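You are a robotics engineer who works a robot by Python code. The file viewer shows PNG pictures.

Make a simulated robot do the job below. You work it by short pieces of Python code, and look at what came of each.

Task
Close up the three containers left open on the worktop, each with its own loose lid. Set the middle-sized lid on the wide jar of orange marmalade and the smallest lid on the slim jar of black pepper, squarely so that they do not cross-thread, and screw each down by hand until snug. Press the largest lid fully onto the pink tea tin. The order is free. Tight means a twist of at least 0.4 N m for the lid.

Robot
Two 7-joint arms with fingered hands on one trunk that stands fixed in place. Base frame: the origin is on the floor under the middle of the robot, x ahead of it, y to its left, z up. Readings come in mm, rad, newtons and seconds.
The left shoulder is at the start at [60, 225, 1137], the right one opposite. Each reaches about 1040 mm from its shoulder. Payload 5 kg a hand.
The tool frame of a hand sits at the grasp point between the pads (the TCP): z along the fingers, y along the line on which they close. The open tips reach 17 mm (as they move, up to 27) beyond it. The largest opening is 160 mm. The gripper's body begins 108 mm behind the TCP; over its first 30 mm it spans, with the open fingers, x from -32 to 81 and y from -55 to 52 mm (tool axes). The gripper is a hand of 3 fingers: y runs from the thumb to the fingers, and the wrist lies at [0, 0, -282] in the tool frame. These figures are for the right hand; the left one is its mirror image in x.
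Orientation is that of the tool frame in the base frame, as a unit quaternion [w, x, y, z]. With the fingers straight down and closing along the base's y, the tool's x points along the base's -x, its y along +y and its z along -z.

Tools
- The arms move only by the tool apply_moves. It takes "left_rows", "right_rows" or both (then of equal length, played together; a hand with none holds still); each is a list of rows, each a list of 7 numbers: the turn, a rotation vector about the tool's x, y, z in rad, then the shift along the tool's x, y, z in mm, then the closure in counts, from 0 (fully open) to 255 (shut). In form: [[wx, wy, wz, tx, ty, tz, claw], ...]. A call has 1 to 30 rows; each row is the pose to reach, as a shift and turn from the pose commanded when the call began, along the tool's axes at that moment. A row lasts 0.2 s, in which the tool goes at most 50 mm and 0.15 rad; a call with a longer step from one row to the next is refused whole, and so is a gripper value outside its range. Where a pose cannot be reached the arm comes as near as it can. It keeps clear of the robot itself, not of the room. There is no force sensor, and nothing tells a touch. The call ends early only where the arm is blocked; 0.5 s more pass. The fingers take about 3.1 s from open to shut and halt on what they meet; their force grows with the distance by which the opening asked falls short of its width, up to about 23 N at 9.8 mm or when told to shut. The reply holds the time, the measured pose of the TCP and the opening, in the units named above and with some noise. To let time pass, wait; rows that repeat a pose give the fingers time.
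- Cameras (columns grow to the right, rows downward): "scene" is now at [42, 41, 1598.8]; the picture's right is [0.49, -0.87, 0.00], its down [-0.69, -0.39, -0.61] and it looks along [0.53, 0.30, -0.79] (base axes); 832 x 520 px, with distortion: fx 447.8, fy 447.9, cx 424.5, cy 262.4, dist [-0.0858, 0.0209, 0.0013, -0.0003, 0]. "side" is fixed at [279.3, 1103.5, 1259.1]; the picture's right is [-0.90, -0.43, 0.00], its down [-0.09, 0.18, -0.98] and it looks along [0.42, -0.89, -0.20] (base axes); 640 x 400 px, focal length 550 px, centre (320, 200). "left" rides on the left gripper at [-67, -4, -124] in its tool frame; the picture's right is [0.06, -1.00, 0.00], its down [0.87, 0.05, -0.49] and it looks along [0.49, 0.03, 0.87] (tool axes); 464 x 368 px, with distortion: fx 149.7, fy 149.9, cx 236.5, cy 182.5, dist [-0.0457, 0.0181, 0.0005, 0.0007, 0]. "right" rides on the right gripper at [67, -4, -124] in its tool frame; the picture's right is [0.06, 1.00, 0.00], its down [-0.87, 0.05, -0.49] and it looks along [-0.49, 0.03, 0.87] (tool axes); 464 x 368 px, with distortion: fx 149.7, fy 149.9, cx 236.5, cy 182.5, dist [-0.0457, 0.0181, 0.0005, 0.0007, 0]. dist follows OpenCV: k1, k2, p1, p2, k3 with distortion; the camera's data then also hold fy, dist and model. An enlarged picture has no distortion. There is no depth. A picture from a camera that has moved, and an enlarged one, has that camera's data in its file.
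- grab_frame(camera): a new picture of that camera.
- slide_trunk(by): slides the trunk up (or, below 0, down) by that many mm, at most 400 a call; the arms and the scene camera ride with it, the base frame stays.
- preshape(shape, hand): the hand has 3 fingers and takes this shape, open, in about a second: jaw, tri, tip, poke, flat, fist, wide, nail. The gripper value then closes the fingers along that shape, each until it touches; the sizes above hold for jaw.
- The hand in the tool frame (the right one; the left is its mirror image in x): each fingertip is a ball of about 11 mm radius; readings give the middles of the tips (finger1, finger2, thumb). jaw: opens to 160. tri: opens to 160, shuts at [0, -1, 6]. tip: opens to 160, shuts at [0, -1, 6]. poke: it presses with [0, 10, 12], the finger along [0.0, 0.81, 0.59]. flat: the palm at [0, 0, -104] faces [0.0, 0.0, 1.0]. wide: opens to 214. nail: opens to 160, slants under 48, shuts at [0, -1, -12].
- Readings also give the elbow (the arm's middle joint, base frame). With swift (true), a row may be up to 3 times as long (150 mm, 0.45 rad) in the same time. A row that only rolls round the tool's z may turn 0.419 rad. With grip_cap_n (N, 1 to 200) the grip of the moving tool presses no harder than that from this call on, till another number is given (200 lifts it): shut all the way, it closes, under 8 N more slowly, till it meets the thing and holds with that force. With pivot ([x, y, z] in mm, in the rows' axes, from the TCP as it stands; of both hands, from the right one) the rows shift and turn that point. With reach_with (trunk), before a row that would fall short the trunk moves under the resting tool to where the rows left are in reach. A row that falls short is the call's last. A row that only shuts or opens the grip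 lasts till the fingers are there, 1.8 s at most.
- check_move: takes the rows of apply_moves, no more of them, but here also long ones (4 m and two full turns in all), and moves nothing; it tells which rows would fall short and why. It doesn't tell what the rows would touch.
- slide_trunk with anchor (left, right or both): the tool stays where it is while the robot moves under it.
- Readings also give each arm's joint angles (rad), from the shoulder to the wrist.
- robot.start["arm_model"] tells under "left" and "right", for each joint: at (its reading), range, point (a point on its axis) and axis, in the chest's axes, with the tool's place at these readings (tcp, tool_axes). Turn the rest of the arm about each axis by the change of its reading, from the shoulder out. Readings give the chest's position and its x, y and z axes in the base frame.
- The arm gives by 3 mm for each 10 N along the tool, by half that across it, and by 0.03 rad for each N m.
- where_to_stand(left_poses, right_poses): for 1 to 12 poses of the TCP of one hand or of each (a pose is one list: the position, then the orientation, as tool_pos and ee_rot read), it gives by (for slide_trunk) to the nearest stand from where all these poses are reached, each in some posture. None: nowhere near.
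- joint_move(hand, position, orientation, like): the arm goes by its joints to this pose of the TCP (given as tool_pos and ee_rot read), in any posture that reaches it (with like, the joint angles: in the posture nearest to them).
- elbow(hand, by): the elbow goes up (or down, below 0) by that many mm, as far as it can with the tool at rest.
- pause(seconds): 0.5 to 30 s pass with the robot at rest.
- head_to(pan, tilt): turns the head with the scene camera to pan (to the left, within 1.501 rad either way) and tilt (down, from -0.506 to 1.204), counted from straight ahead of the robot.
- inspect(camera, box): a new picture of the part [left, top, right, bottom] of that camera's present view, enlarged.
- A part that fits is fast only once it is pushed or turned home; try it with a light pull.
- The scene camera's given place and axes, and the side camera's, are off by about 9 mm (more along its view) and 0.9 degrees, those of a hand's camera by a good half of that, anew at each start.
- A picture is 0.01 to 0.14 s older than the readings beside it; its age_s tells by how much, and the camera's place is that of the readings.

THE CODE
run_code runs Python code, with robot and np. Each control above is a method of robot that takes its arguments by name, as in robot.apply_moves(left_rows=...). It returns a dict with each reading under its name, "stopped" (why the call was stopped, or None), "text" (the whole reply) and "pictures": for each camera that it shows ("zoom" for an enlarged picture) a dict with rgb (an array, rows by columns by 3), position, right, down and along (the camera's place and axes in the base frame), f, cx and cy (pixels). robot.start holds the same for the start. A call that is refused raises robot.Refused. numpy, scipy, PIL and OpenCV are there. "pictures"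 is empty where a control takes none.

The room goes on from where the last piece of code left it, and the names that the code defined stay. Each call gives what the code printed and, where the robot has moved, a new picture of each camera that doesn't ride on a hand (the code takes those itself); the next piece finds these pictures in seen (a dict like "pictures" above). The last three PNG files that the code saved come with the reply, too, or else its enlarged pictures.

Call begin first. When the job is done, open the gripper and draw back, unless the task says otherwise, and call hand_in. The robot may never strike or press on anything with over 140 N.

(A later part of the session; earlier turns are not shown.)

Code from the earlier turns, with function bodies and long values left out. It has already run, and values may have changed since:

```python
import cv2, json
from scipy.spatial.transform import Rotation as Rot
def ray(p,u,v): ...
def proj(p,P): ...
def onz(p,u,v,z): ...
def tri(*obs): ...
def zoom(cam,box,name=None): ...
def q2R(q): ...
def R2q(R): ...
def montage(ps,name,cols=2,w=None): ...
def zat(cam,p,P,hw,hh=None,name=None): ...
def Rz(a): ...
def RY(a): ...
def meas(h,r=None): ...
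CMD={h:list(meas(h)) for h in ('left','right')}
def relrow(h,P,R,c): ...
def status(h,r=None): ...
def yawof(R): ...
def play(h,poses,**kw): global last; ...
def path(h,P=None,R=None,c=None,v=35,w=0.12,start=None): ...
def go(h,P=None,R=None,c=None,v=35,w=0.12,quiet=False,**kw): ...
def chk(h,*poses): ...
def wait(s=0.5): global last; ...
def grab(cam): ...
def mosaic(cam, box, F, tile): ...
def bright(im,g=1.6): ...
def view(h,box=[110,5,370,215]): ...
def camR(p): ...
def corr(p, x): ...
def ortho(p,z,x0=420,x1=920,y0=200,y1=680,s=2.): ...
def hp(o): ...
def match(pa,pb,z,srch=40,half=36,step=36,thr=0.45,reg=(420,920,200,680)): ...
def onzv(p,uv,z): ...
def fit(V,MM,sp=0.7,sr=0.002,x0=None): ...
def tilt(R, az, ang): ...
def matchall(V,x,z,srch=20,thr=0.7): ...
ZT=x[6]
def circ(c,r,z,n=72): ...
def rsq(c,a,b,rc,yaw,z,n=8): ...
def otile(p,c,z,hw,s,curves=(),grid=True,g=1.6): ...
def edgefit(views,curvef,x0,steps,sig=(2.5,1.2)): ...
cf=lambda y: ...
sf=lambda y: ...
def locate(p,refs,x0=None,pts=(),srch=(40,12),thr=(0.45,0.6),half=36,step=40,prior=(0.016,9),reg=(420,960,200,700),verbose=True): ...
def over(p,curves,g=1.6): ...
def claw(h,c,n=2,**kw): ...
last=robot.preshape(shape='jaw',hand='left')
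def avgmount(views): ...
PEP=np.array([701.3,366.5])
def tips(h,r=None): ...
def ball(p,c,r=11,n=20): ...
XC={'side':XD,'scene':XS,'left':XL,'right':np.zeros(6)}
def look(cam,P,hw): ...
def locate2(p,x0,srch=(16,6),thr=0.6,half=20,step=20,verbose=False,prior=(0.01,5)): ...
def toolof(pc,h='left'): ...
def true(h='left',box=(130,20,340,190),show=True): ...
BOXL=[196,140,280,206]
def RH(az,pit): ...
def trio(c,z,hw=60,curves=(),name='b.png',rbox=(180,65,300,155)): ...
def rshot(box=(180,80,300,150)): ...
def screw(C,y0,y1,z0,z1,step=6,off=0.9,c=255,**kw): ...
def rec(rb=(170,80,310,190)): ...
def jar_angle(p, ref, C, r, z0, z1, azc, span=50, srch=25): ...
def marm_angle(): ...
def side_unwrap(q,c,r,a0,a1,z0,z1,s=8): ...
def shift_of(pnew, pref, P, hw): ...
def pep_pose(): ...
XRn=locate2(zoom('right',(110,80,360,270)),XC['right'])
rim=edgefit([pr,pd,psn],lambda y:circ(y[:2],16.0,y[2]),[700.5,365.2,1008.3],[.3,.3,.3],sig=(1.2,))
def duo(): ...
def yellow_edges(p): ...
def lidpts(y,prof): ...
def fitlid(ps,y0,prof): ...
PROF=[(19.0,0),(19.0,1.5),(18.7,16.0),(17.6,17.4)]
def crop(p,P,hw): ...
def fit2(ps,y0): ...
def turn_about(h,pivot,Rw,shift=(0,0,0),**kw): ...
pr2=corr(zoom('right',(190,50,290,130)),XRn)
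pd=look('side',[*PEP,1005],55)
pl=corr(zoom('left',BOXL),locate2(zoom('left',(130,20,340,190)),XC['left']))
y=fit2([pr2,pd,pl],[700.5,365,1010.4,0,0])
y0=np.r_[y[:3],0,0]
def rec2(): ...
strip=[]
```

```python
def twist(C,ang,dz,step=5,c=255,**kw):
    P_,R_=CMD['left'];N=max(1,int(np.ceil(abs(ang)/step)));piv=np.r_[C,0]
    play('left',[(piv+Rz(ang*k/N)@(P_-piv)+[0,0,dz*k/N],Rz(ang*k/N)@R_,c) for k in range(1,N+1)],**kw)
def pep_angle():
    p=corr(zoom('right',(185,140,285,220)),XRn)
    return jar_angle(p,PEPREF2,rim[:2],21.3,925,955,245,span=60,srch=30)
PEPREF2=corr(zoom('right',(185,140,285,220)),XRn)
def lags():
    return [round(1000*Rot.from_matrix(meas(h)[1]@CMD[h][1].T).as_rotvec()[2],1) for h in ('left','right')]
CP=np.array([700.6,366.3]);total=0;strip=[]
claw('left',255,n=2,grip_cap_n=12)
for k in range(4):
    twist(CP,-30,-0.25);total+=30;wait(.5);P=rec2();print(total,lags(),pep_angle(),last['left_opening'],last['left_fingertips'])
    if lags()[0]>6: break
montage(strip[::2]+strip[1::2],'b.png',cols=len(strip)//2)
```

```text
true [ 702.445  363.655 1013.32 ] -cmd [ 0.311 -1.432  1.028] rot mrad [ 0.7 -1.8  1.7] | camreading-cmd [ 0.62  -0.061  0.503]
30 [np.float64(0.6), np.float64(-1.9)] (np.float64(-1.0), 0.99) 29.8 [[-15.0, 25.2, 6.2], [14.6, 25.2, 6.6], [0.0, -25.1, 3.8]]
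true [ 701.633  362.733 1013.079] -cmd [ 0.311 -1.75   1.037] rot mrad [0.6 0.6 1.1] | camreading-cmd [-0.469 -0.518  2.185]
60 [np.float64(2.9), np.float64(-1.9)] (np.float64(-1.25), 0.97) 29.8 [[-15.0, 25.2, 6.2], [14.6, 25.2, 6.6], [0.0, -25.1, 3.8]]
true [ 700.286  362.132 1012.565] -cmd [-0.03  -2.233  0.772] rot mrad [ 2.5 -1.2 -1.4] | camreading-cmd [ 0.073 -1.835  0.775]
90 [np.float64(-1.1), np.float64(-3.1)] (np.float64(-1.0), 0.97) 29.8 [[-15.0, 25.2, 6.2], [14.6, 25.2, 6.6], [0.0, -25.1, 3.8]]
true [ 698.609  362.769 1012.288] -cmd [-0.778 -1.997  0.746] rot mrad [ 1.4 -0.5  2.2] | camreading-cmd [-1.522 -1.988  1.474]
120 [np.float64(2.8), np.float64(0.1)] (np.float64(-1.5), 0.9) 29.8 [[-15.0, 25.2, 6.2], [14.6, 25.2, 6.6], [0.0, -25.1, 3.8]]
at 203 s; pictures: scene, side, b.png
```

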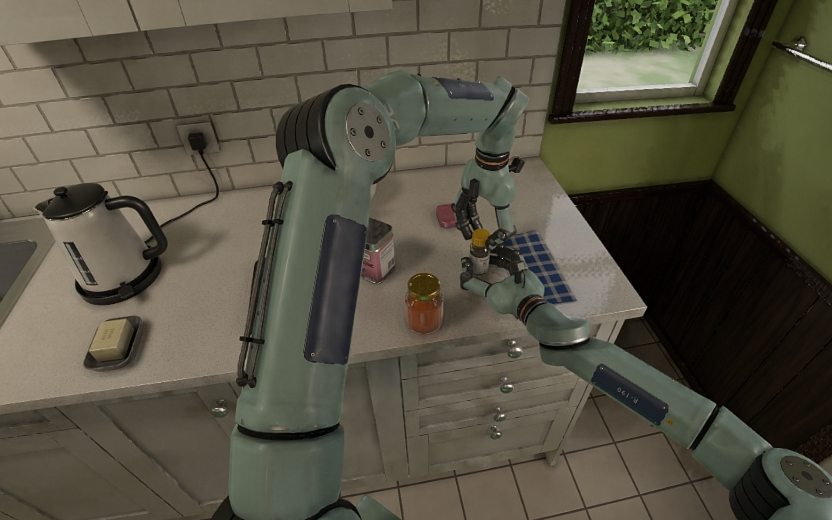

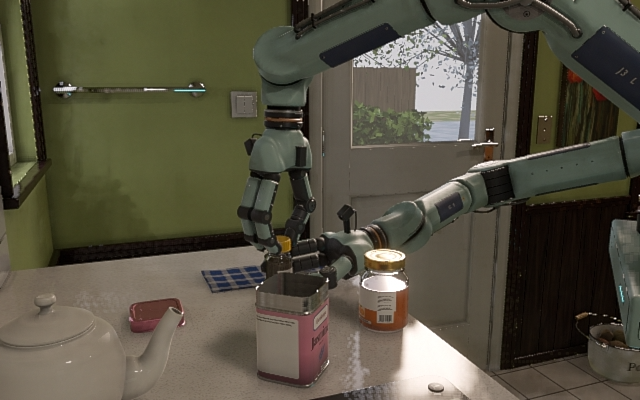

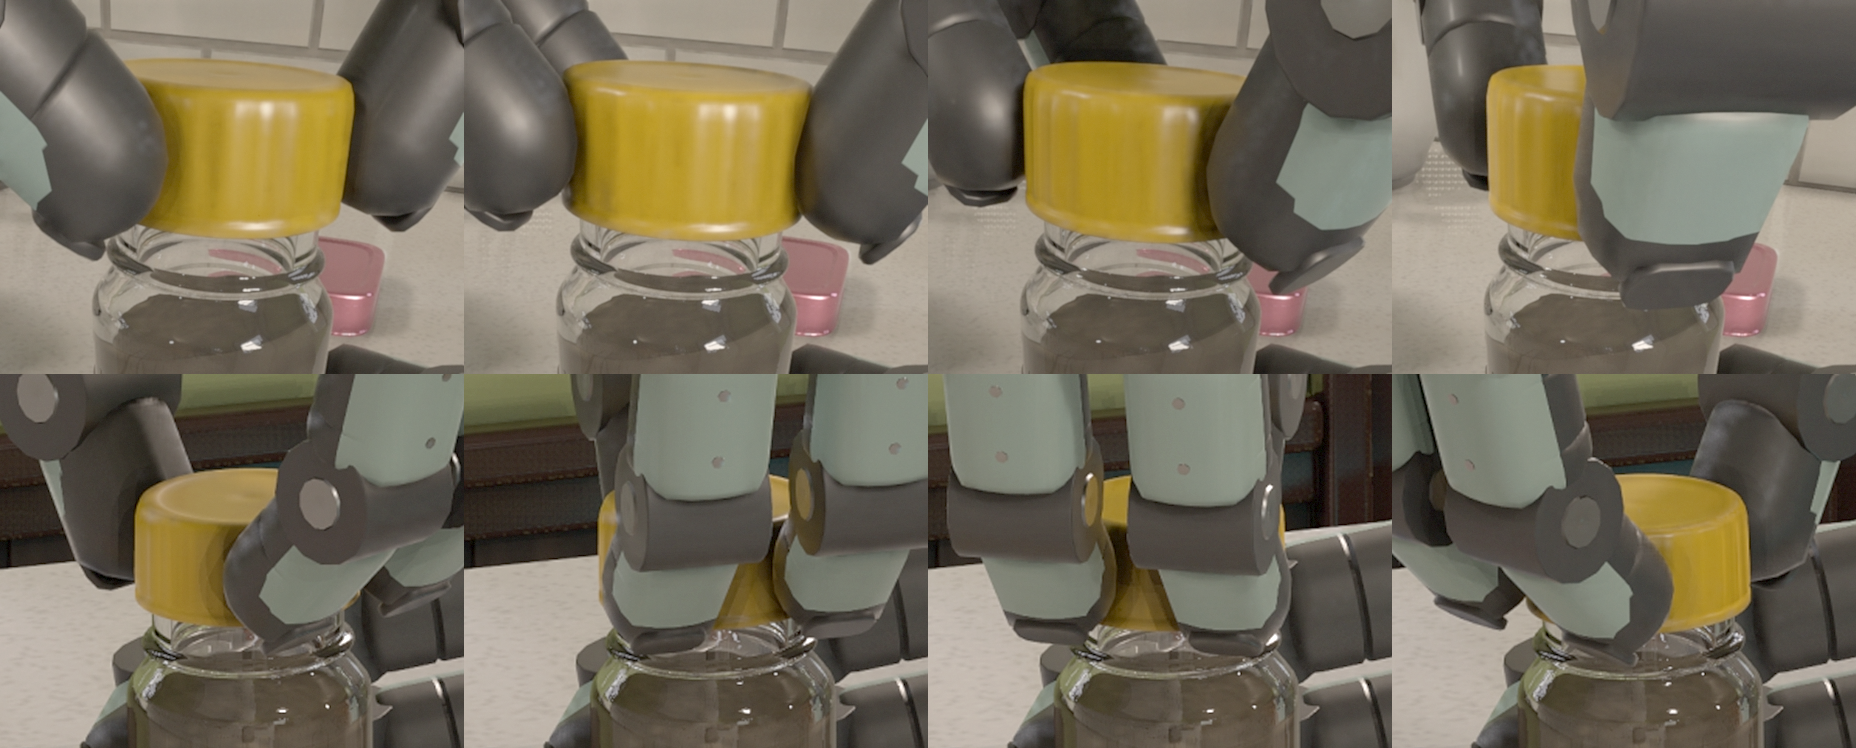

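```python
go('left',CMD['left'][0]+[0,0,1.2],quiet=True)
claw('left',178,n=3)
CP=np.array([700.7,366.7])
def lpose(C,yaw,z,off=1.5):
    R=RY(yaw);return np.r_[C,z]-off*R[:,1],R
go('left',*lpose(CP,25,1014.0),w=0.1);wait(.5);P,R,pc=true()
claw('left',255,n=4,grip_cap_n=8);claw('left',255,n=2,grip_cap_n=200);wait(.5);P,R,pc=true();print(last['left_opening'],last['left_fingertips'],lags(),pep_angle())
strip=[]
for k in range(5):
    twist(CP,-27,-0.25-(1.0 if k==0 else 0));total+=27;wait(.5);P=rec2();print(total,lags(),pep_angle(),last['left_opening'],last['left_fingertips'])
    if lags()[0]>7: break
s_=strip[-8:];montage(s_[::2]+s_[1::2],'b.png',cols=len(s_)//2)
```

```text
left t 207.1 pos [ 700.4  363.8 1013.6] err [-0.934 -1.541 -0.4  ] rot err mrad [ 0.  -0.   1.2] yaw 25.1 open 48.4 stop None
true [ 702.069  362.679 1012.999] -cmd [ 0.735 -2.661 -1.001] rot mrad [ 1.9 -1.4 -3. ] | camreading-cmd [ 0.475 -2.562  0.193]
true [ 702.072  362.62  1012.402] -cmd [ 0.738 -2.721 -1.598] rot mrad [ 2.5 -0.7 -3. ] | camreading-cmd [ 1.507 -2.305 -1.445]
31.3 [[-15.3, 25.2, 6.0], [15.6, 25.9, 6.4], [0.4, -26.1, 4.5]] [np.float64(-0.7), np.float64(0.1)] (np.float64(-0.25), 0.88)
true [ 700.871  363.845 1012.374] -cmd [ 0.223 -1.356 -0.376] rot mrad [-2.7  1.4  4.5] | camreading-cmd [-0.057 -0.918 -0.336]
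147 [np.float64(4.9), np.float64(-1.8)] (np.float64(2.0), 0.51) 30.7 [[-15.0, 23.4, 6.1], [14.9, 25.7, 5.5], [0.4, -26.1, 4.5]]
true [ 699.713  363.242 1011.785] -cmd [-0.26  -2.146 -0.715] rot mrad [-4.3  0.5  3.5] | camreading-cmd [ 0.982 -1.555 -0.887]
174 [np.float64(3.1), np.float64(-3.1)] (np.float64(3.25), 0.75) 30.7 [[-15.0, 23.4, 6.1], [14.9, 25.7, 5.5], [0.4, -26.1, 4.5]]
true [ 698.606  363.781 1012.057] -cmd [-0.851 -2.08  -0.193] rot mrad [-5.3  2.2  3.3] | camreading-cmd [-0.283 -0.727 -0.468]
201 [np.float64(3.6), np.float64(-2.0)] (np.float64(3.5), 0.67) 30.6 [[-15.0, 23.4, 6.1], [14.9, 25.7, 5.5], [0.4, -26.1, 4.5]]
true [ 698.466  365.212 1011.427] -cmd [-0.745 -1.305 -0.573] rot mrad [-5.8  1.2  1.8] | camreading-cmd [-0.126 -1.133  0.78 ]
228 [np.float64(2.3), np.float64(-2.1)] (np.float64(1.0), 0.25) 30.6 [[-15.0, 23.4, 6.1], [14.9, 25.7, 5.5], [0.4, -26.1, 4.5]]
true [ 698.4    365.651 1011.419] -cmd [-0.891 -1.562 -0.331] rot mrad [-1.7  1.2  5.7] | camreading-cmd [ 0.028 -1.125 -0.301]
255 [np.float64(5.3), np.float64(-8.5)] (np.float64(-1.0), 0.73) 30.6 [[-16.0, 24.5, 6.3], [14.9, 25.7, 5.5], [0.4, -26.1, 4.5]]
at 222 s; pictures: scene, side, b.png
```

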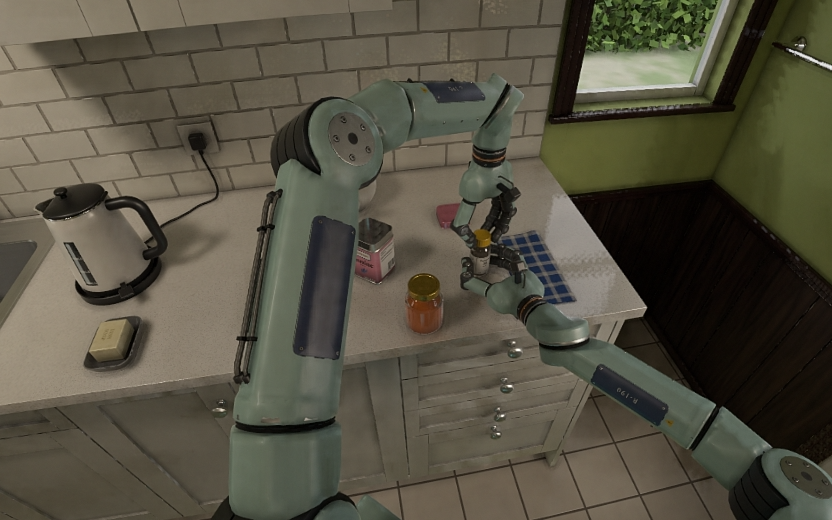

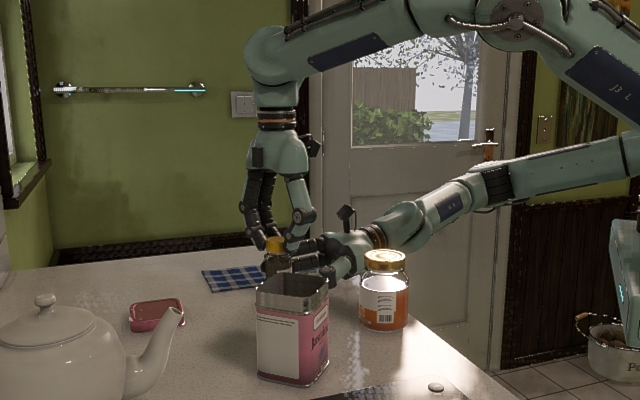

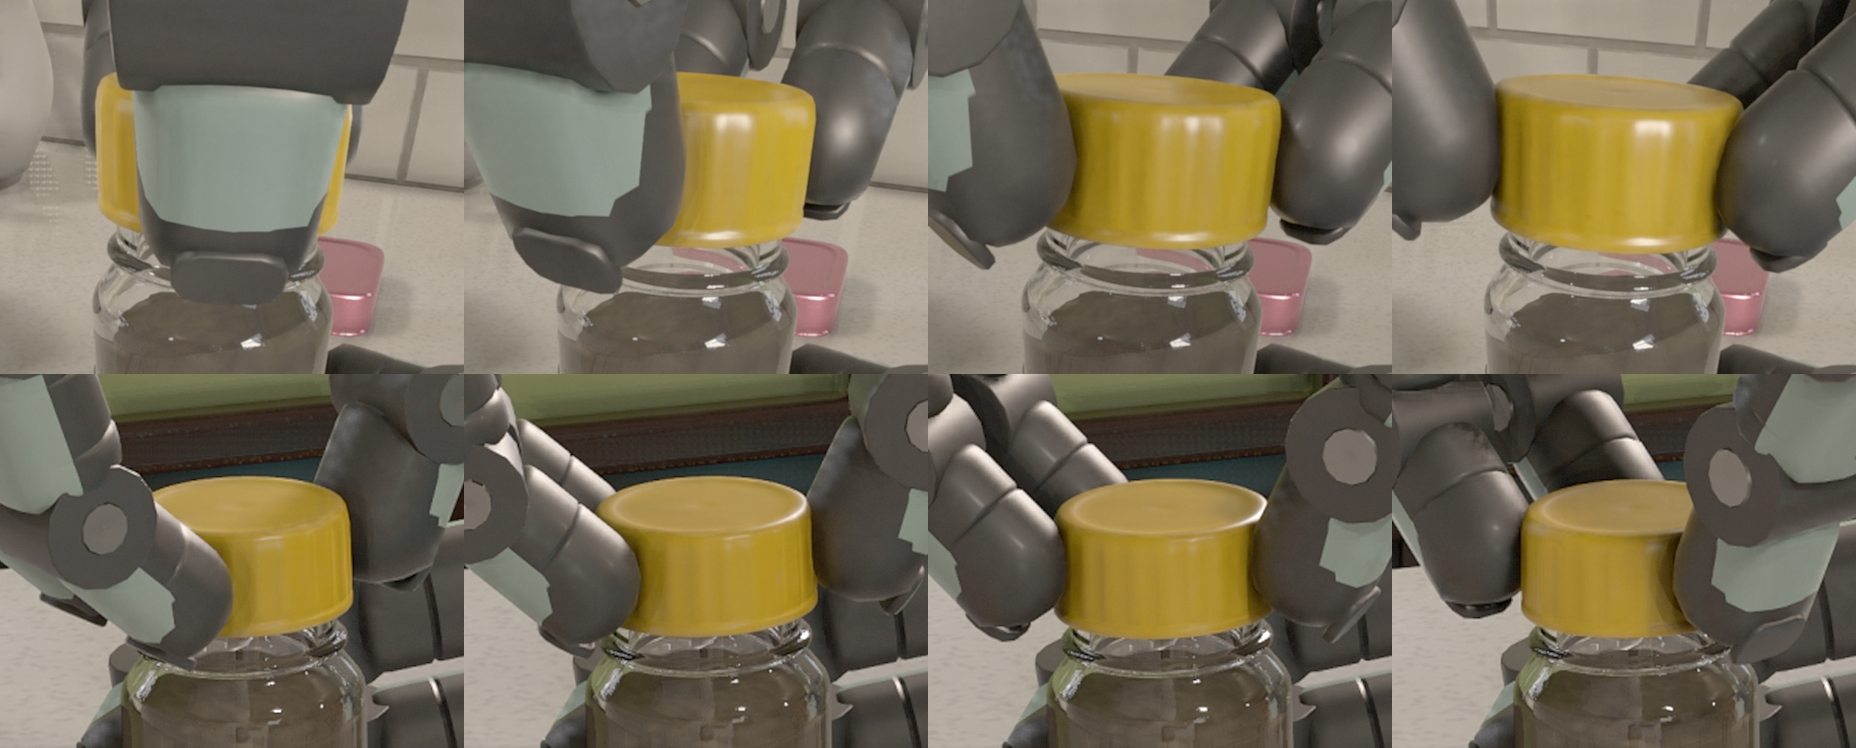

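```python
def truelag():
    P,R,_=true(show=False);Pr,Rr,_=true('right',box=(110,80,360,270),show=False)
    return 'L %.1f dz %.2f | R %.1f'%(1000*Rot.from_matrix(R@CMD['left'][1].T).as_rotvec()[2],P[2]-CMD['left'][0][2],1000*Rot.from_matrix(Rr@CMD['right'][1].T).as_rotvec()[2])
strip=[]
for k in range(6):
    twist(CP,-4,-0.05-(1.0 if k==0 else 0),step=2);total+=4;wait(.5);a=pep_angle();print(total,truelag(),[float(v) for v in lags()],a,last['left_opening'],last['right_opening'])
    strip.append(bright(zoom('right',(175,85,295,205))['rgb']))
    if lags()[0]>22 or a[0]<-14: break
montage(strip,'b.png',cols=3)
```

```text
259 L 9.2 dz 0.66 | R -7.3 [10.2, -9.7] (np.float64(-1.5), 0.8) 30.5 37.3
263 L 6.7 dz 0.48 | R -8.9 [7.3, -9.7] (np.float64(-3.25), 0.78) 30.5 37.7
267 L 12.6 dz 0.34 | R -10.7 [11.6, -13.6] (np.float64(-0.25), 0.36) 30.5 37.5
271 L 10.2 dz 0.50 | R -11.6 [9.0, -12.8] (np.float64(-1.25), 0.43) 30.5 37.6
275 L 13.4 dz 0.63 | R -10.3 [14.4, -11.7] (np.float64(-4.5), -0.03) 30.5 37.6
279 L 14.0 dz 0.67 | R -11.0 [16.1, -12.8] (np.float64(21.25), -0.05) 30.5 37.3
at 229 s; pictures: scene, side, b.png
```

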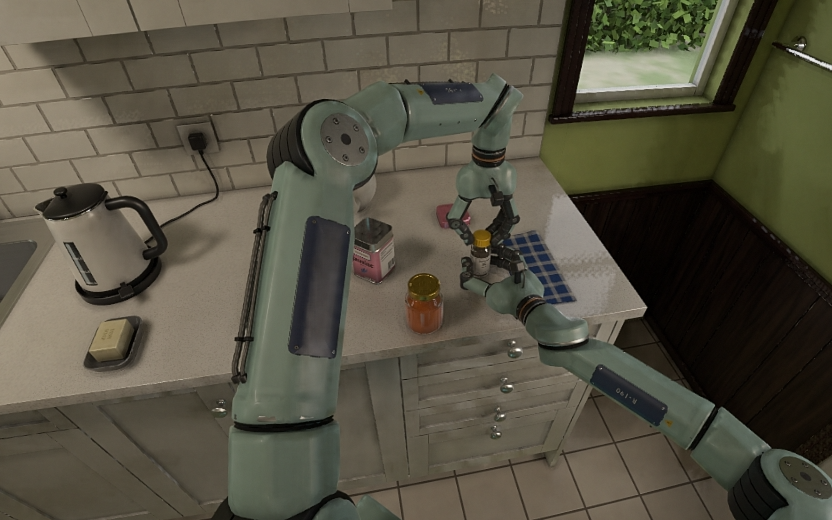

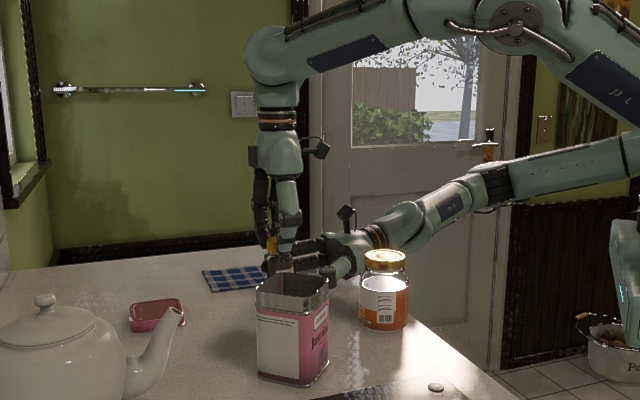

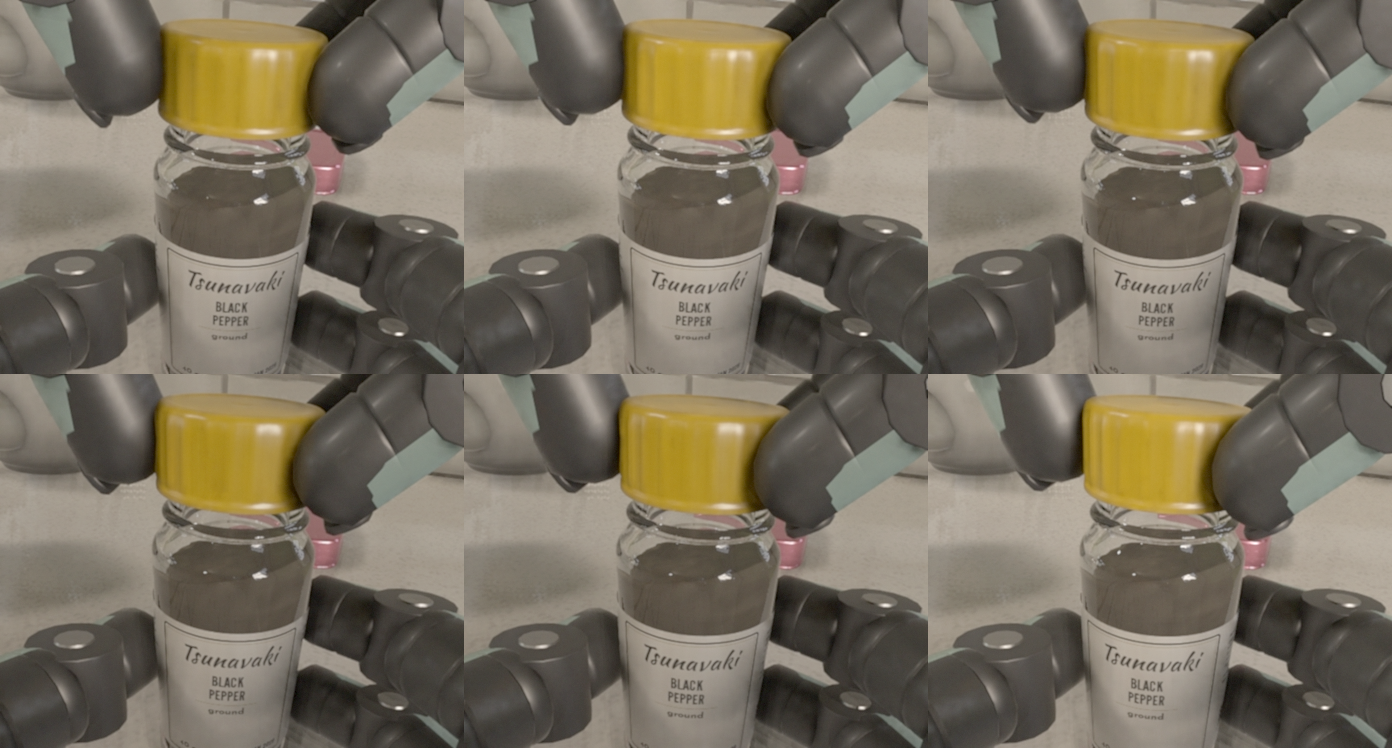

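```python
def pep_angle():
    q=dict(PEPREF2);q['rgb']=zoom('right',(185,140,285,220))['rgb']
    def unwrap(q,a0,a1,z0,z1):
        A,Z=np.meshgrid(np.radians(np.arange(a0,a1,0.25)),np.arange(z0,z1,0.2))
        uv=proj(q,np.c_[rim[0]+21.3*np.cos(A.ravel()),rim[1]+21.3*np.sin(A.ravel()),Z.ravel()]).astype(np.float32)
        g=cv2.remap(cv2.cvtColor(q['rgb'],cv2.COLOR_RGB2GRAY),uv[:,0].reshape(A.shape),uv[:,1].reshape(A.shape),cv2.INTER_LINEAR).astype(np.float32)
        return cv2.GaussianBlur(g,(0,0),2)-cv2.GaussianBlur(g,(0,0),12)
    c=cv2.matchTemplate(unwrap(q,225-40,275+25,925,961),unwrap(PEPREF2,225,275,928,958),cv2.TM_CCOEFF_NORMED);j,i=np.unravel_index(np.argmax(c),c.shape)
    return float(i*.25-40),round(float(c[j,i]),2)
print(pep_angle())
strip=[]
for k in range(4):
    twist(CP,0,-1.3);twist(CP,-3,0,step=1.5);total+=3;wait(.5);a=pep_angle();print(total,'cmd z %.1f'%CMD['left'][0][2],truelag(),[float(v) for v in lags()],a,last['left_opening'],last['right_opening'])
    strip.append(bright(zoom('right',(175,85,295,205))['rgb']))
    if lags()[0]>24 or a[0]<-22: break
montage(strip,'b.png',cols=4)
```

```text
(-12.25, 0.82)
282 cmd z 1009.2 L 12.0 dz 1.75 | R -12.6 [12.0, -11.7] (-13.5, 0.8) 30.7 37.3
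285 cmd z 1007.9 L 14.8 dz 2.85 | R -12.4 [16.8, -12.8] (-14.0, 0.8) 29.5 37.3
288 cmd z 1006.6 L 13.1 dz 4.08 | R -12.7 [14.2, -14.8] (-14.0, 0.8) 29.4 36.9
291 cmd z 1005.2 L 15.4 dz 5.13 | R -13.2 [14.0, -12.8] (-14.5, 0.79) 29.4 36.9
at 236 s; pictures: scene, side, b.png
```

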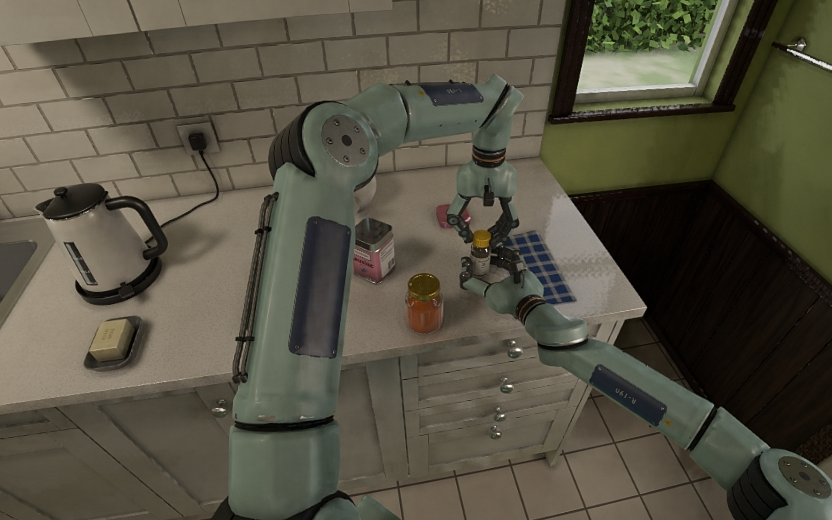

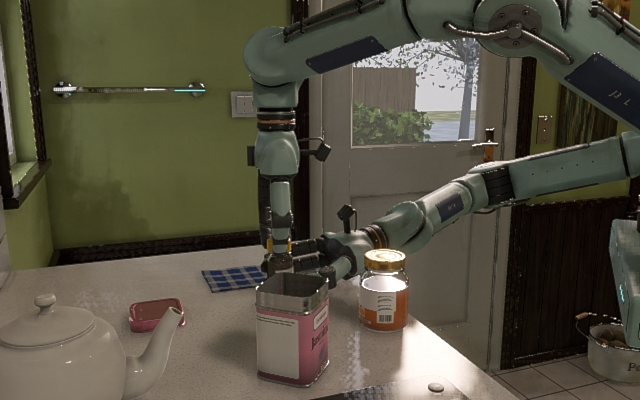

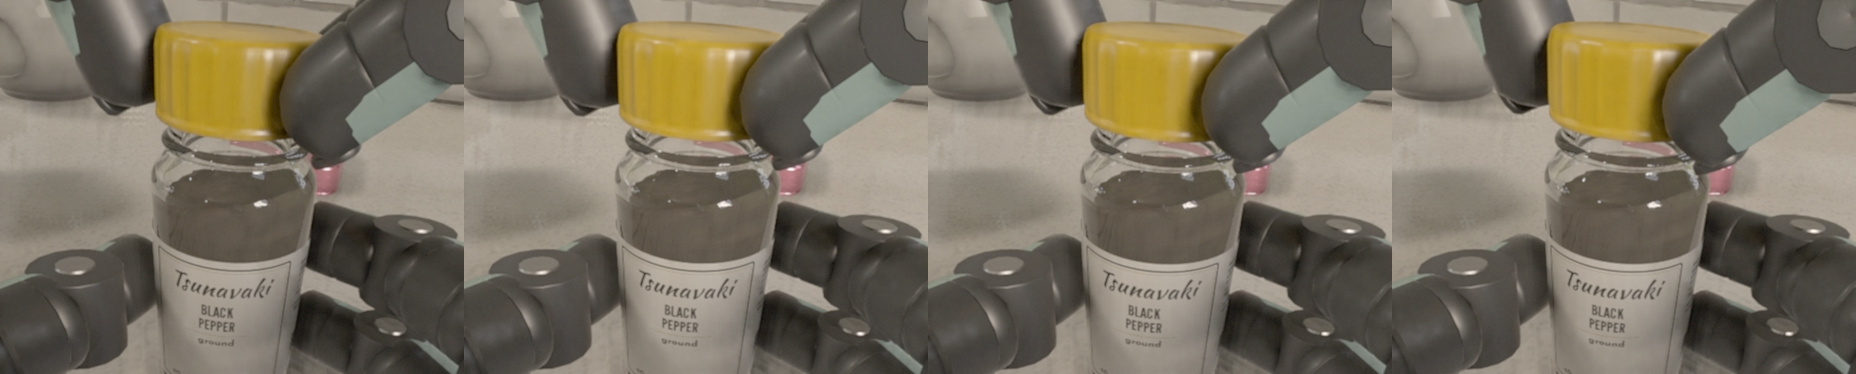

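```python
strip=[]
for k in range(5):
    twist(CP,0,-0.5);twist(CP,-3.5,0,step=1.75);total+=3.5;wait(.5);a=pep_angle();print(total,'cmd z %.1f'%CMD['left'][0][2],truelag(),[float(v) for v in lags()],a,last['left_opening'],last['right_opening'])
    strip.append(bright(zoom('right',(175,85,295,205))['rgb']))
    if lags()[0]>22 or a[0]<-21: break
montage(strip[-4:],'b.png',cols=4)
```

```text
294.5 cmd z 1004.7 L 12.4 dz 5.46 | R -10.3 [12.5, -8.3] (-18.0, 0.58) 29.4 36.3
298.0 cmd z 1004.2 L 5.1 dz 6.06 | R -3.0 [7.1, -4.4] (6.75, 0.2) 29.3 35.0
301.5 cmd z 1003.7 L 5.0 dz 6.61 | R -3.8 [5.0, -6.4] (12.0, 0.21) 29.3 34.2
305.0 cmd z 1003.2 L 8.1 dz 6.96 | R -4.7 [10.8, -7.2] (-0.5, 0.19) 29.3 33.9
308.5 cmd z 1002.7 L 11.1 dz 7.37 | R -5.9 [13.1, -8.3] (15.25, 0.19) 29.3 33.5
at 244 s; pictures: scene, side, b.png
```

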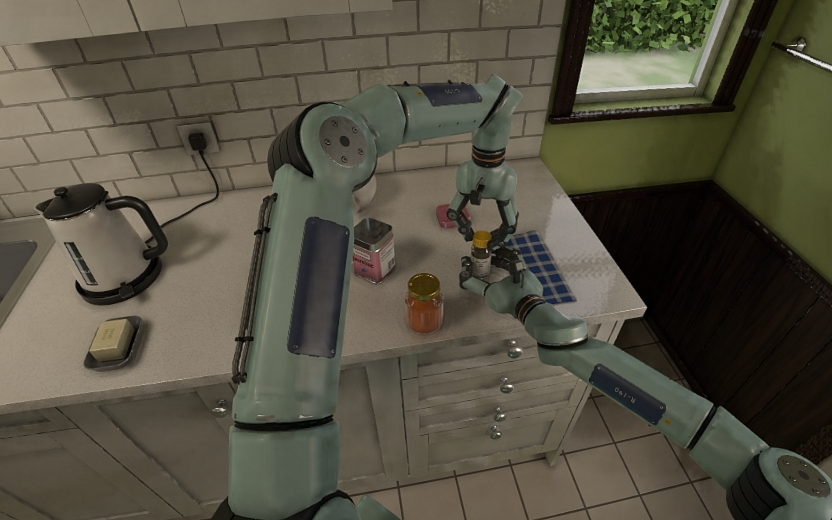

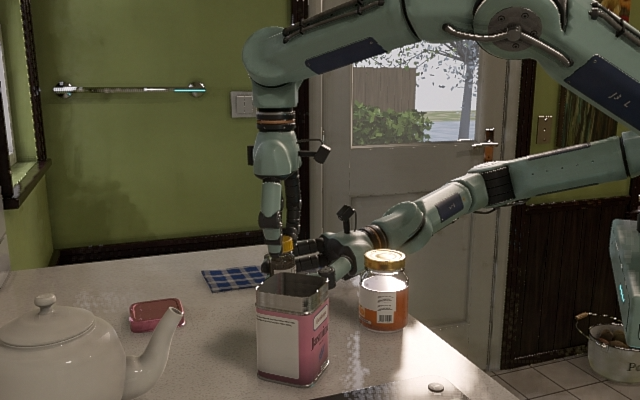

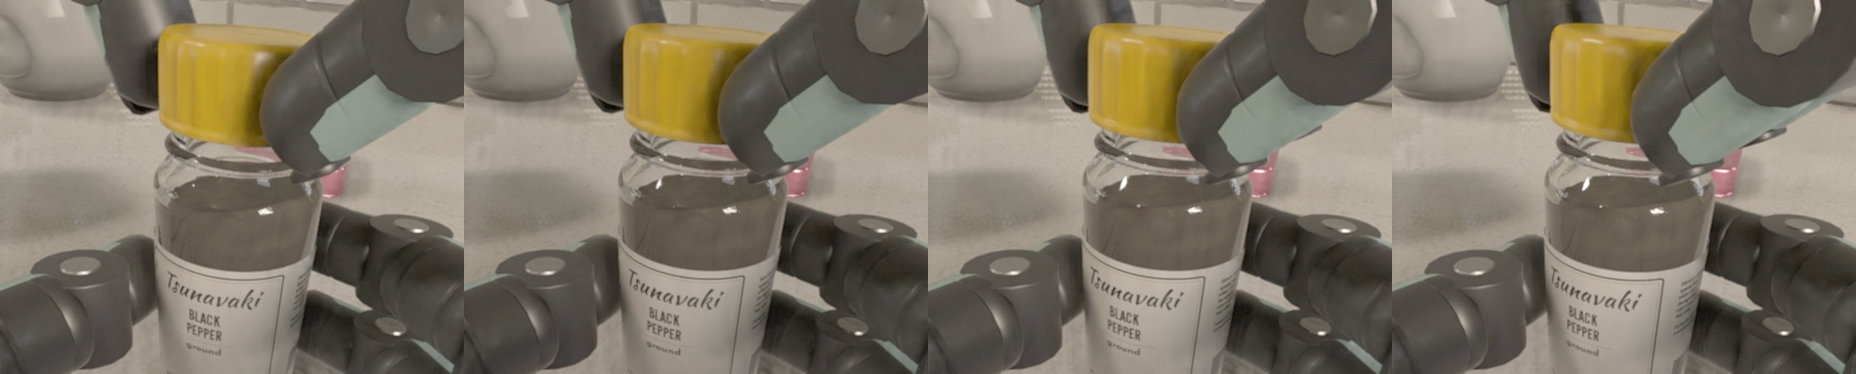

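```python
twist(CP,0.7,3.0,step=1);twist(CP,0,3.0);wait(.5)
Pl,Rl,pc=true();status('right');print(last['right_fingertips'],last['left_fingertips'])
Pr,Rr,pcr=true('right',box=(110,80,360,270))
pd=look('side',[*PEP,975],70);psn=look('scene',[*PEP,965],85)
cur=[circ(PEP,19,1012,24),circ(PEP,21,ZT+4,24),circ(PEP,21,980,24)]
montage([over(p,cur) for p in (pcr,pd,psn,pc)],'b.png')
```

```text
true [ 699.4    365.082 1010.964] -cmd [-0.857 -3.051  2.214] rot mrad [-8.1 -2.6  4.5] | camreading-cmd [-1.106 -3.185  2.424]
right t 244.9 pos [699.7 364.9 946.4] err [ 0.43   1.916 -0.871] rot err mrad [  1.9   0.6 -10.3] yaw -121.1 open 33.5 stop None
[[15.3, 26.8, 5.7], [-15.1, 27.1, 5.4], [0.2, -26.6, 3.6]] [[-14.8, 26.3, 4.8], [15.4, 22.8, 6.3], [0.2, -24.3, 4.9]]
true [699.089 364.117 947.249] -cmd [-0.181  1.133 -0.021] rot mrad [ 1.8 -0.2 -5. ] | camreading-cmd [0.287 3.46  0.208]
at 245 s; pictures: scene, side, b.png
```

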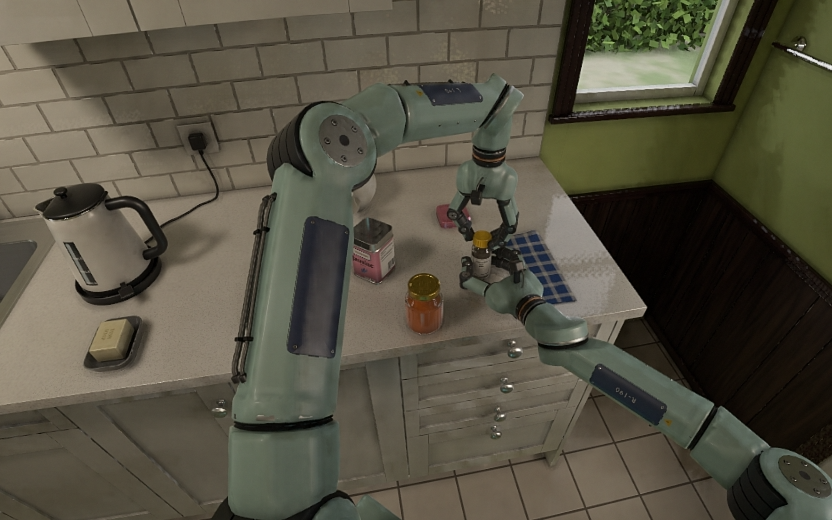

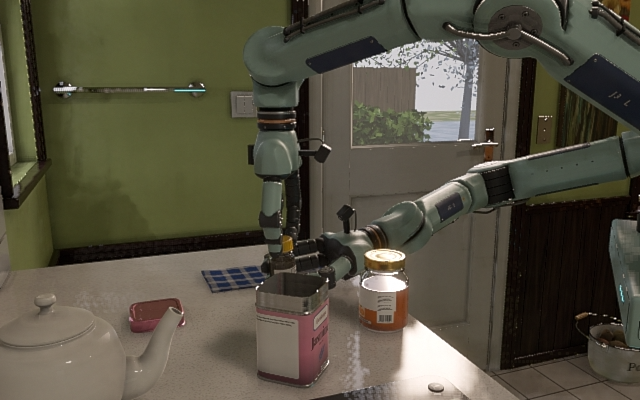

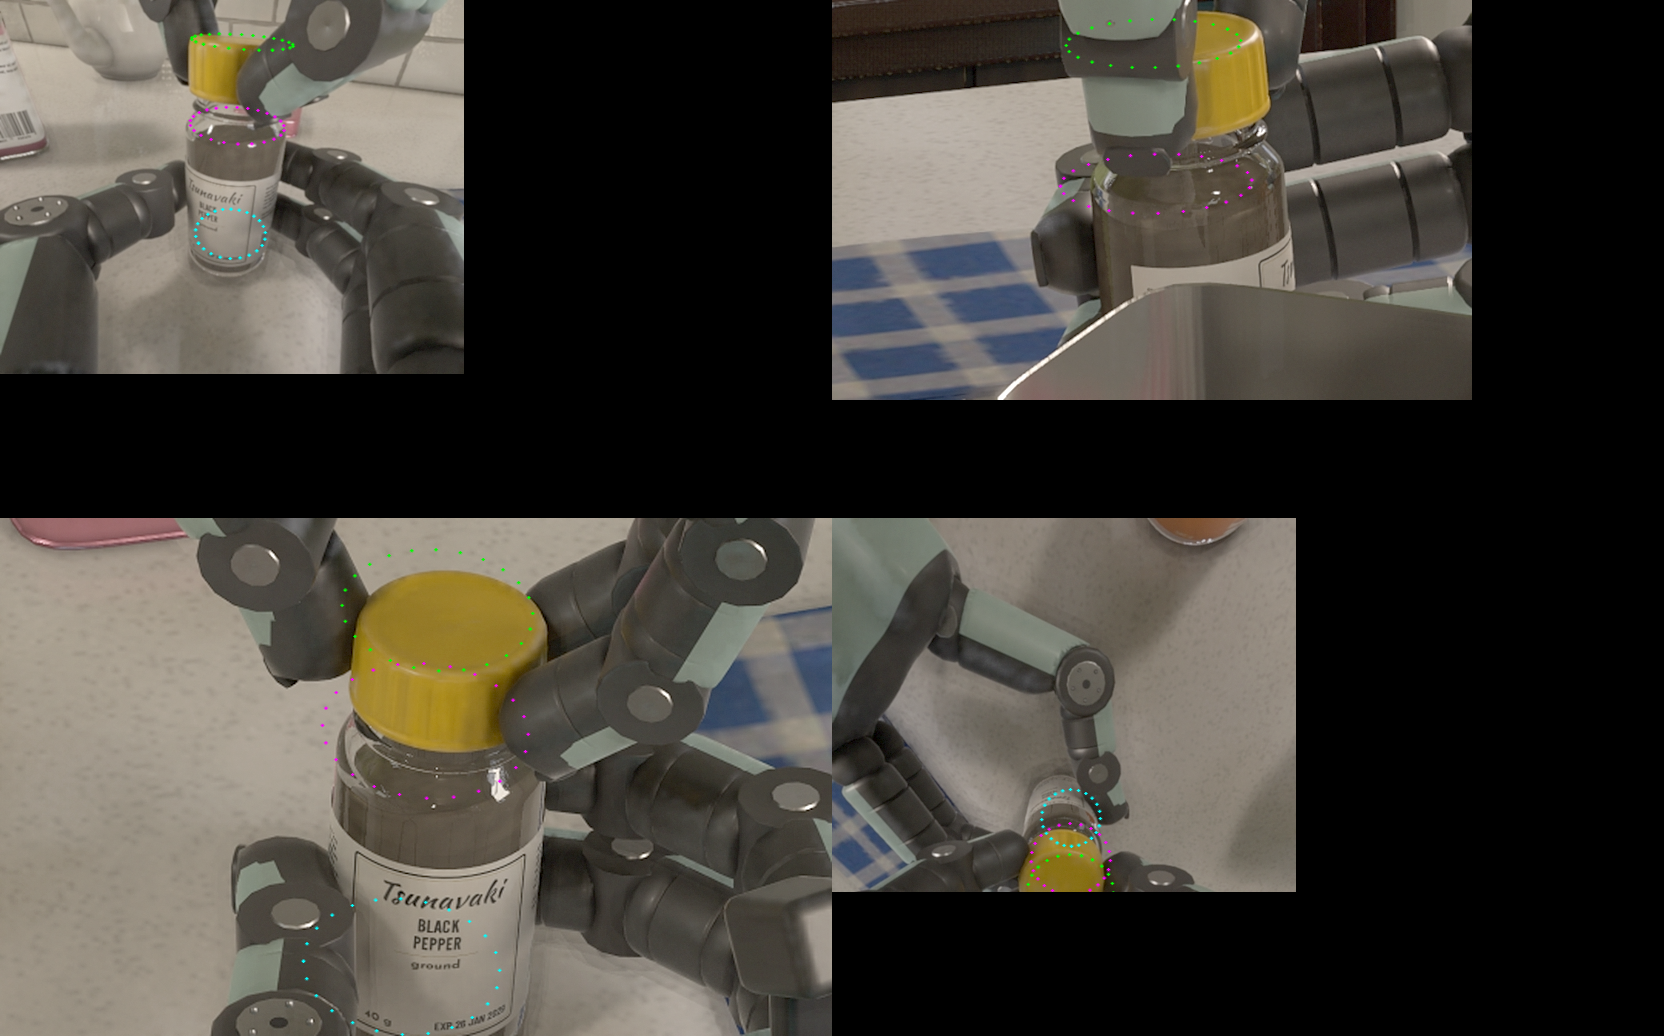

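```python
twist(CP,0,2.3);wait(.5)
claw('right',255,n=1,grip_cap_n=4);wait(.5);claw('right',185,n=2);claw('right',150,n=3);wait(.5);print(truelag(),lags())
claw('left',255,n=1,grip_cap_n=3);wait(.5);claw('left',200,n=2);claw('left',170,n=3);wait(1);print(truelag(),lags())
Pr,Rr,pcr=true('right',box=(110,80,360,270));XRn=locate2(zoom('right',(110,80,360,270)),XC['right'])
def pepfit(y0):
    pr2=corr(zoom('right',(185,75,295,160)),XRn);psn=look('scene',[*y0[:2],990],70)
    pl=corr(zoom('left',BOXL),locate2(zoom('left',(130,20,340,190)),XC['left']))
    ps=[pr2,psn,pl];E=[yellow_edges(p)[::3] for p in ps]
    from scipy.optimize import minimize
    def dist(y):
        out=[]
        for p,e in zip(ps,E):
            uv=proj(p,lidpts(np.r_[y,0,0],PROF));hull=uv[cv2.convexHull(uv.astype(np.float32),returnPoints=False)[:,0]]
            a=hull;b=np.roll(hull,-1,0);nn=np.c_[(b-a)[:,1],-(b-a)[:,0]];nn/=np.linalg.norm(nn,axis=1)[:,None]+1e-9
            if ((hull.mean(0)-a)*nn).sum(1).mean()>0: nn=-nn
            out.append((e@nn.T-(a*nn).sum(1)).max(1)*((y[:3]-p['position'])@p['along'])/p['f'])
        return np.concatenate(out)
    y=np.array(y0,float)
    for sc in (2,0.5,0.2):
        y=y+minimize(lambda q:np.log1p((dist(y+q)/sc)**2).sum(),np.zeros(3),method='Nelder-Mead',options=dict(initial_simplex=np.r_[np.zeros((1,3)),np.eye(3)*sc],xatol=.005,fatol=.01)).x
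    return y,ps
y,ps=pepfit([696,358,994.5]);print(y)
cur=[circ(y,19,y[2],36),circ(y,17.6,y[2]+17.4,36),circ(y,21,ZT+4,24)]
montage([over(p,cur) for p in ps+[pcr]],'b.png')
```

```text
L -0.9 dz 0.81 | R 0.6 [np.float64(0.8), np.float64(1.2)]
L -0.9 dz 1.23 | R 0.7 [np.float64(0.8), np.float64(1.2)]
true [699.497 362.112 947.006] -cmd [ 0.227 -0.872 -0.265] rot mrad [ 1.6 -0.1  0.8] | camreading-cmd [ 0.046  0.54  -0.218]
[697.136 365.695 994.521]
at 255 s; pictures: scene, side, b.png
```

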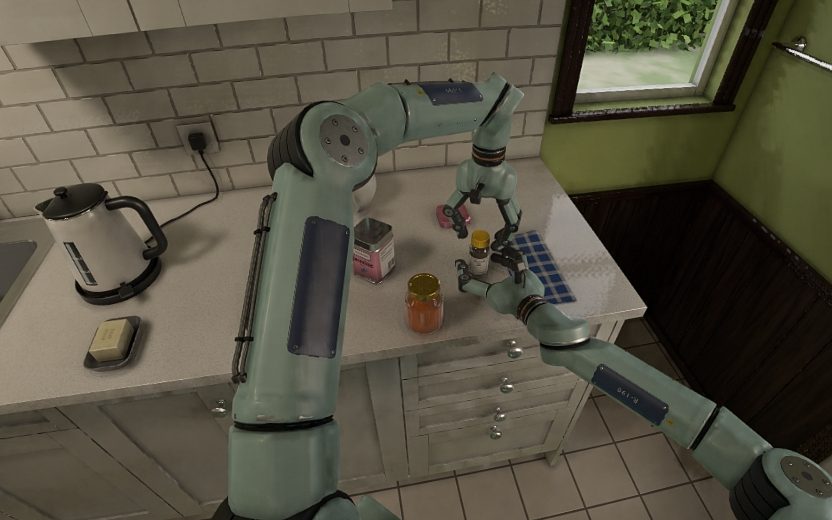

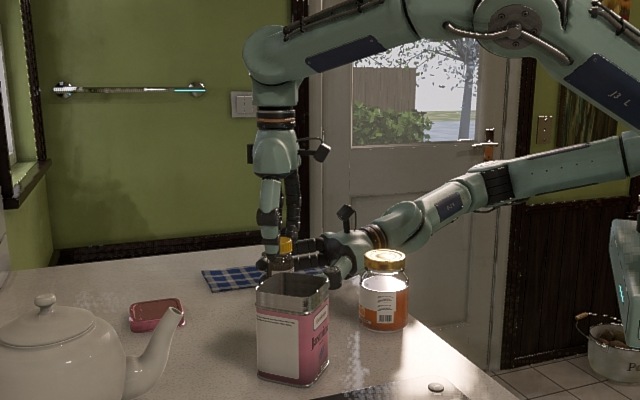

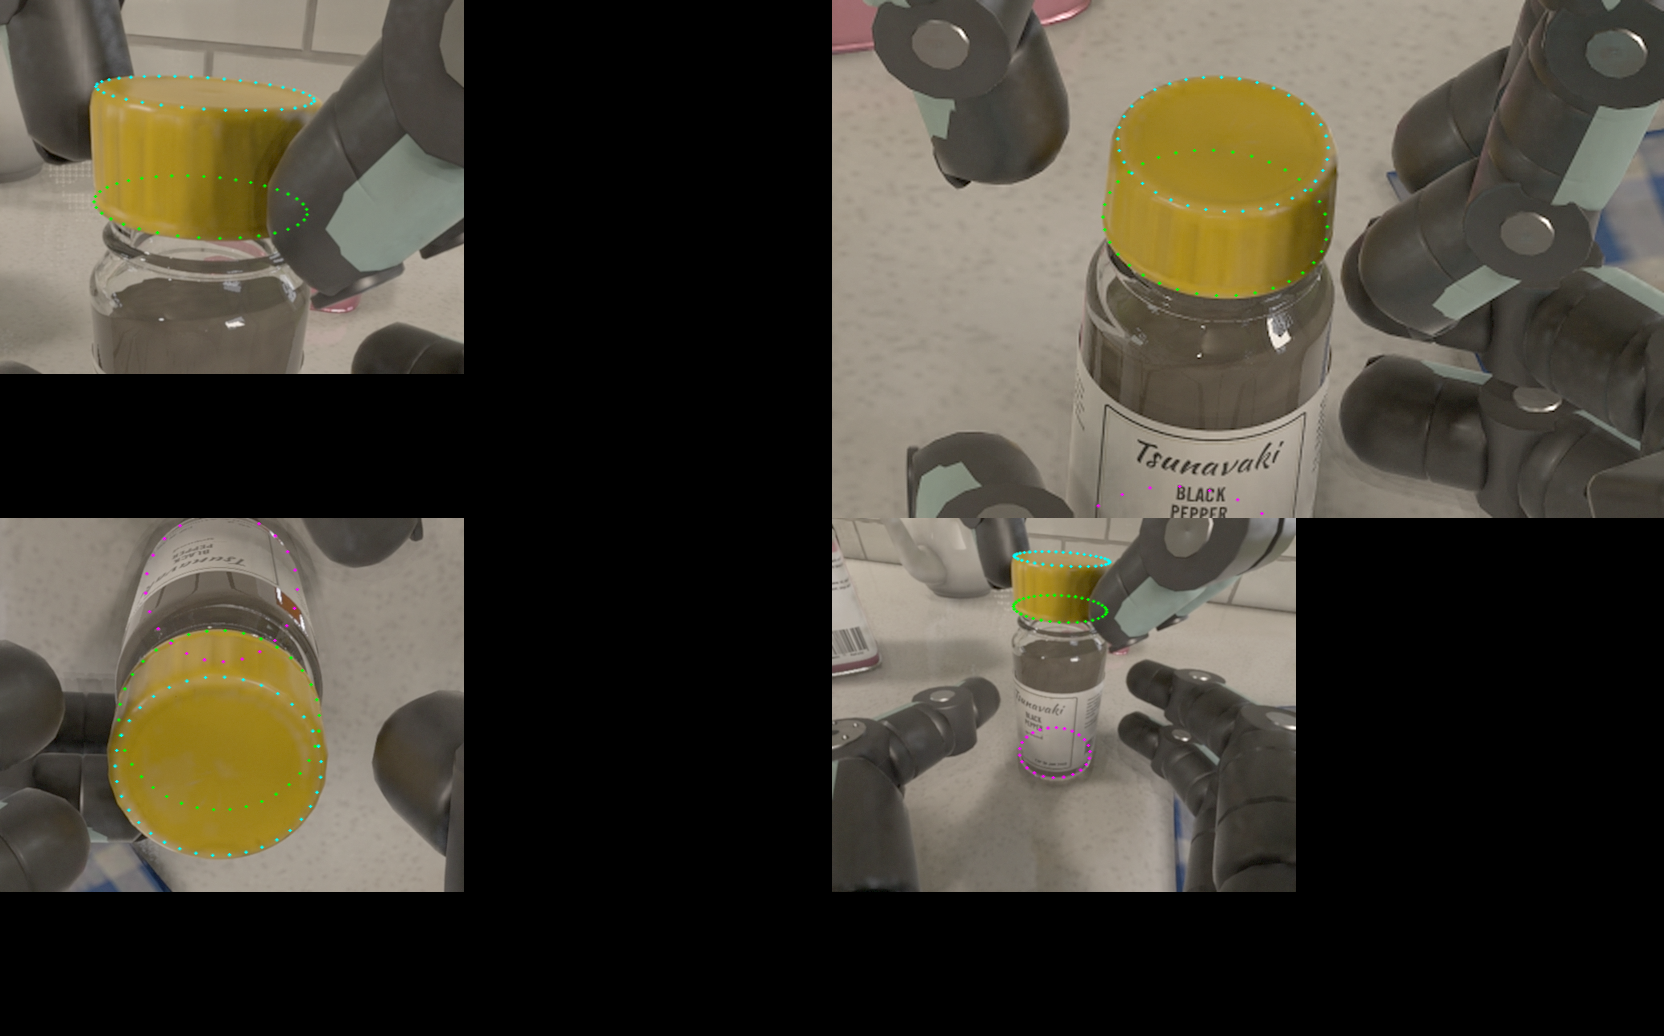

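```python
JP=y[:2].copy()
def servo_left(C,yaw,z,off=1.5,n=2):
    Pw,Rw=lpose(C,yaw,z,off)
    go('left',Pw+ERR,Rw,v=5,w=0.1,quiet=True)
    for k in range(n):
        wait(.5);P,R,_=true(show=False);e=Pw-P
        print('miss',-e)
        if np.abs(e).max()<0.45: break
        go('left',CMD['left'][0]+e*0.8,quiet=True)
ERR=np.array([0.7,1.8,0])
servo_left(JP,-160,1014)
claw('left',255,n=4,grip_cap_n=6);claw('left',255,n=2,grip_cap_n=15);wait(.5);P,R,pc=true()
CJ=CMD['left'][0][:2]+(JP-P[:2])
go('left',CMD['left'][0]+[0,0,3],v=1.5)
twist(CJ,38,0,step=4)
go('left',CMD['left'][0]+[*(PEP-JP),0],v=2)
go('left',CMD['left'][0]+[0,0,-3],v=1);wait(.5);P,R,pc=true()
claw('left',255,n=1,grip_cap_n=3);wait(.5);claw('left',200,n=2);claw('left',172,n=3);wait(.5)
servo_left(PEP,-95,1016,n=1)
y,ps=pepfit([*PEP,994.5]);print(y)
Pr,Rr,pcr=true('right',box=(110,80,360,270))
cur=[circ(y,19,y[2],36),circ(y,17.6,y[2]+17.4,36),circ(y,21,ZT+4,24)]
montage([over(p,cur) for p in ps+[pcr]],'b.png')
```

```text
miss [0.591 0.796 1.535]
miss [-0.112  0.292  0.274]
true [ 695.783  366.916 1013.96 ] -cmd [-1.068 -1.352  1.188] rot mrad [ 0.  -2.7  0. ] | camreading-cmd [-0.667 -0.665  2.613]
left t 260.5 pos [ 696.5  367.9 1015.5] err [-0.35  -0.368 -0.272] rot err mrad [-2.  -0.3  0.6] yaw -160.0 open 28.9 stop None
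left t 264.1 pos [ 699.5  368.5 1014.3] err [-1.05   0.52  -1.472] rot err mrad [-1.9  3.5 -0. ] yaw -122.0 open 28.8 stop None
left t 265.7 pos [ 701.   368.2 1013.8] err [0.45  0.22  1.028] rot err mrad [-1.   1.7 -0. ] yaw -122.0 open 29.1 stop None
true [ 700.904  366.807 1013.701] -cmd [ 0.355 -1.174  0.929] rot mrad [ 0.1  1.2 -0. ] | camreading-cmd [ 0.478 -1.459  0.144]
miss [-0.114  1.435  0.568]
[700.753 365.52  994.635]
true [699.523 362.079 947.016] -cmd [ 0.253 -0.905 -0.254] rot mrad [ 1.2 -0.   0.5] | camreading-cmd [ 0.16   0.537 -0.212]
at 272 s; pictures: scene, side, b.png
```

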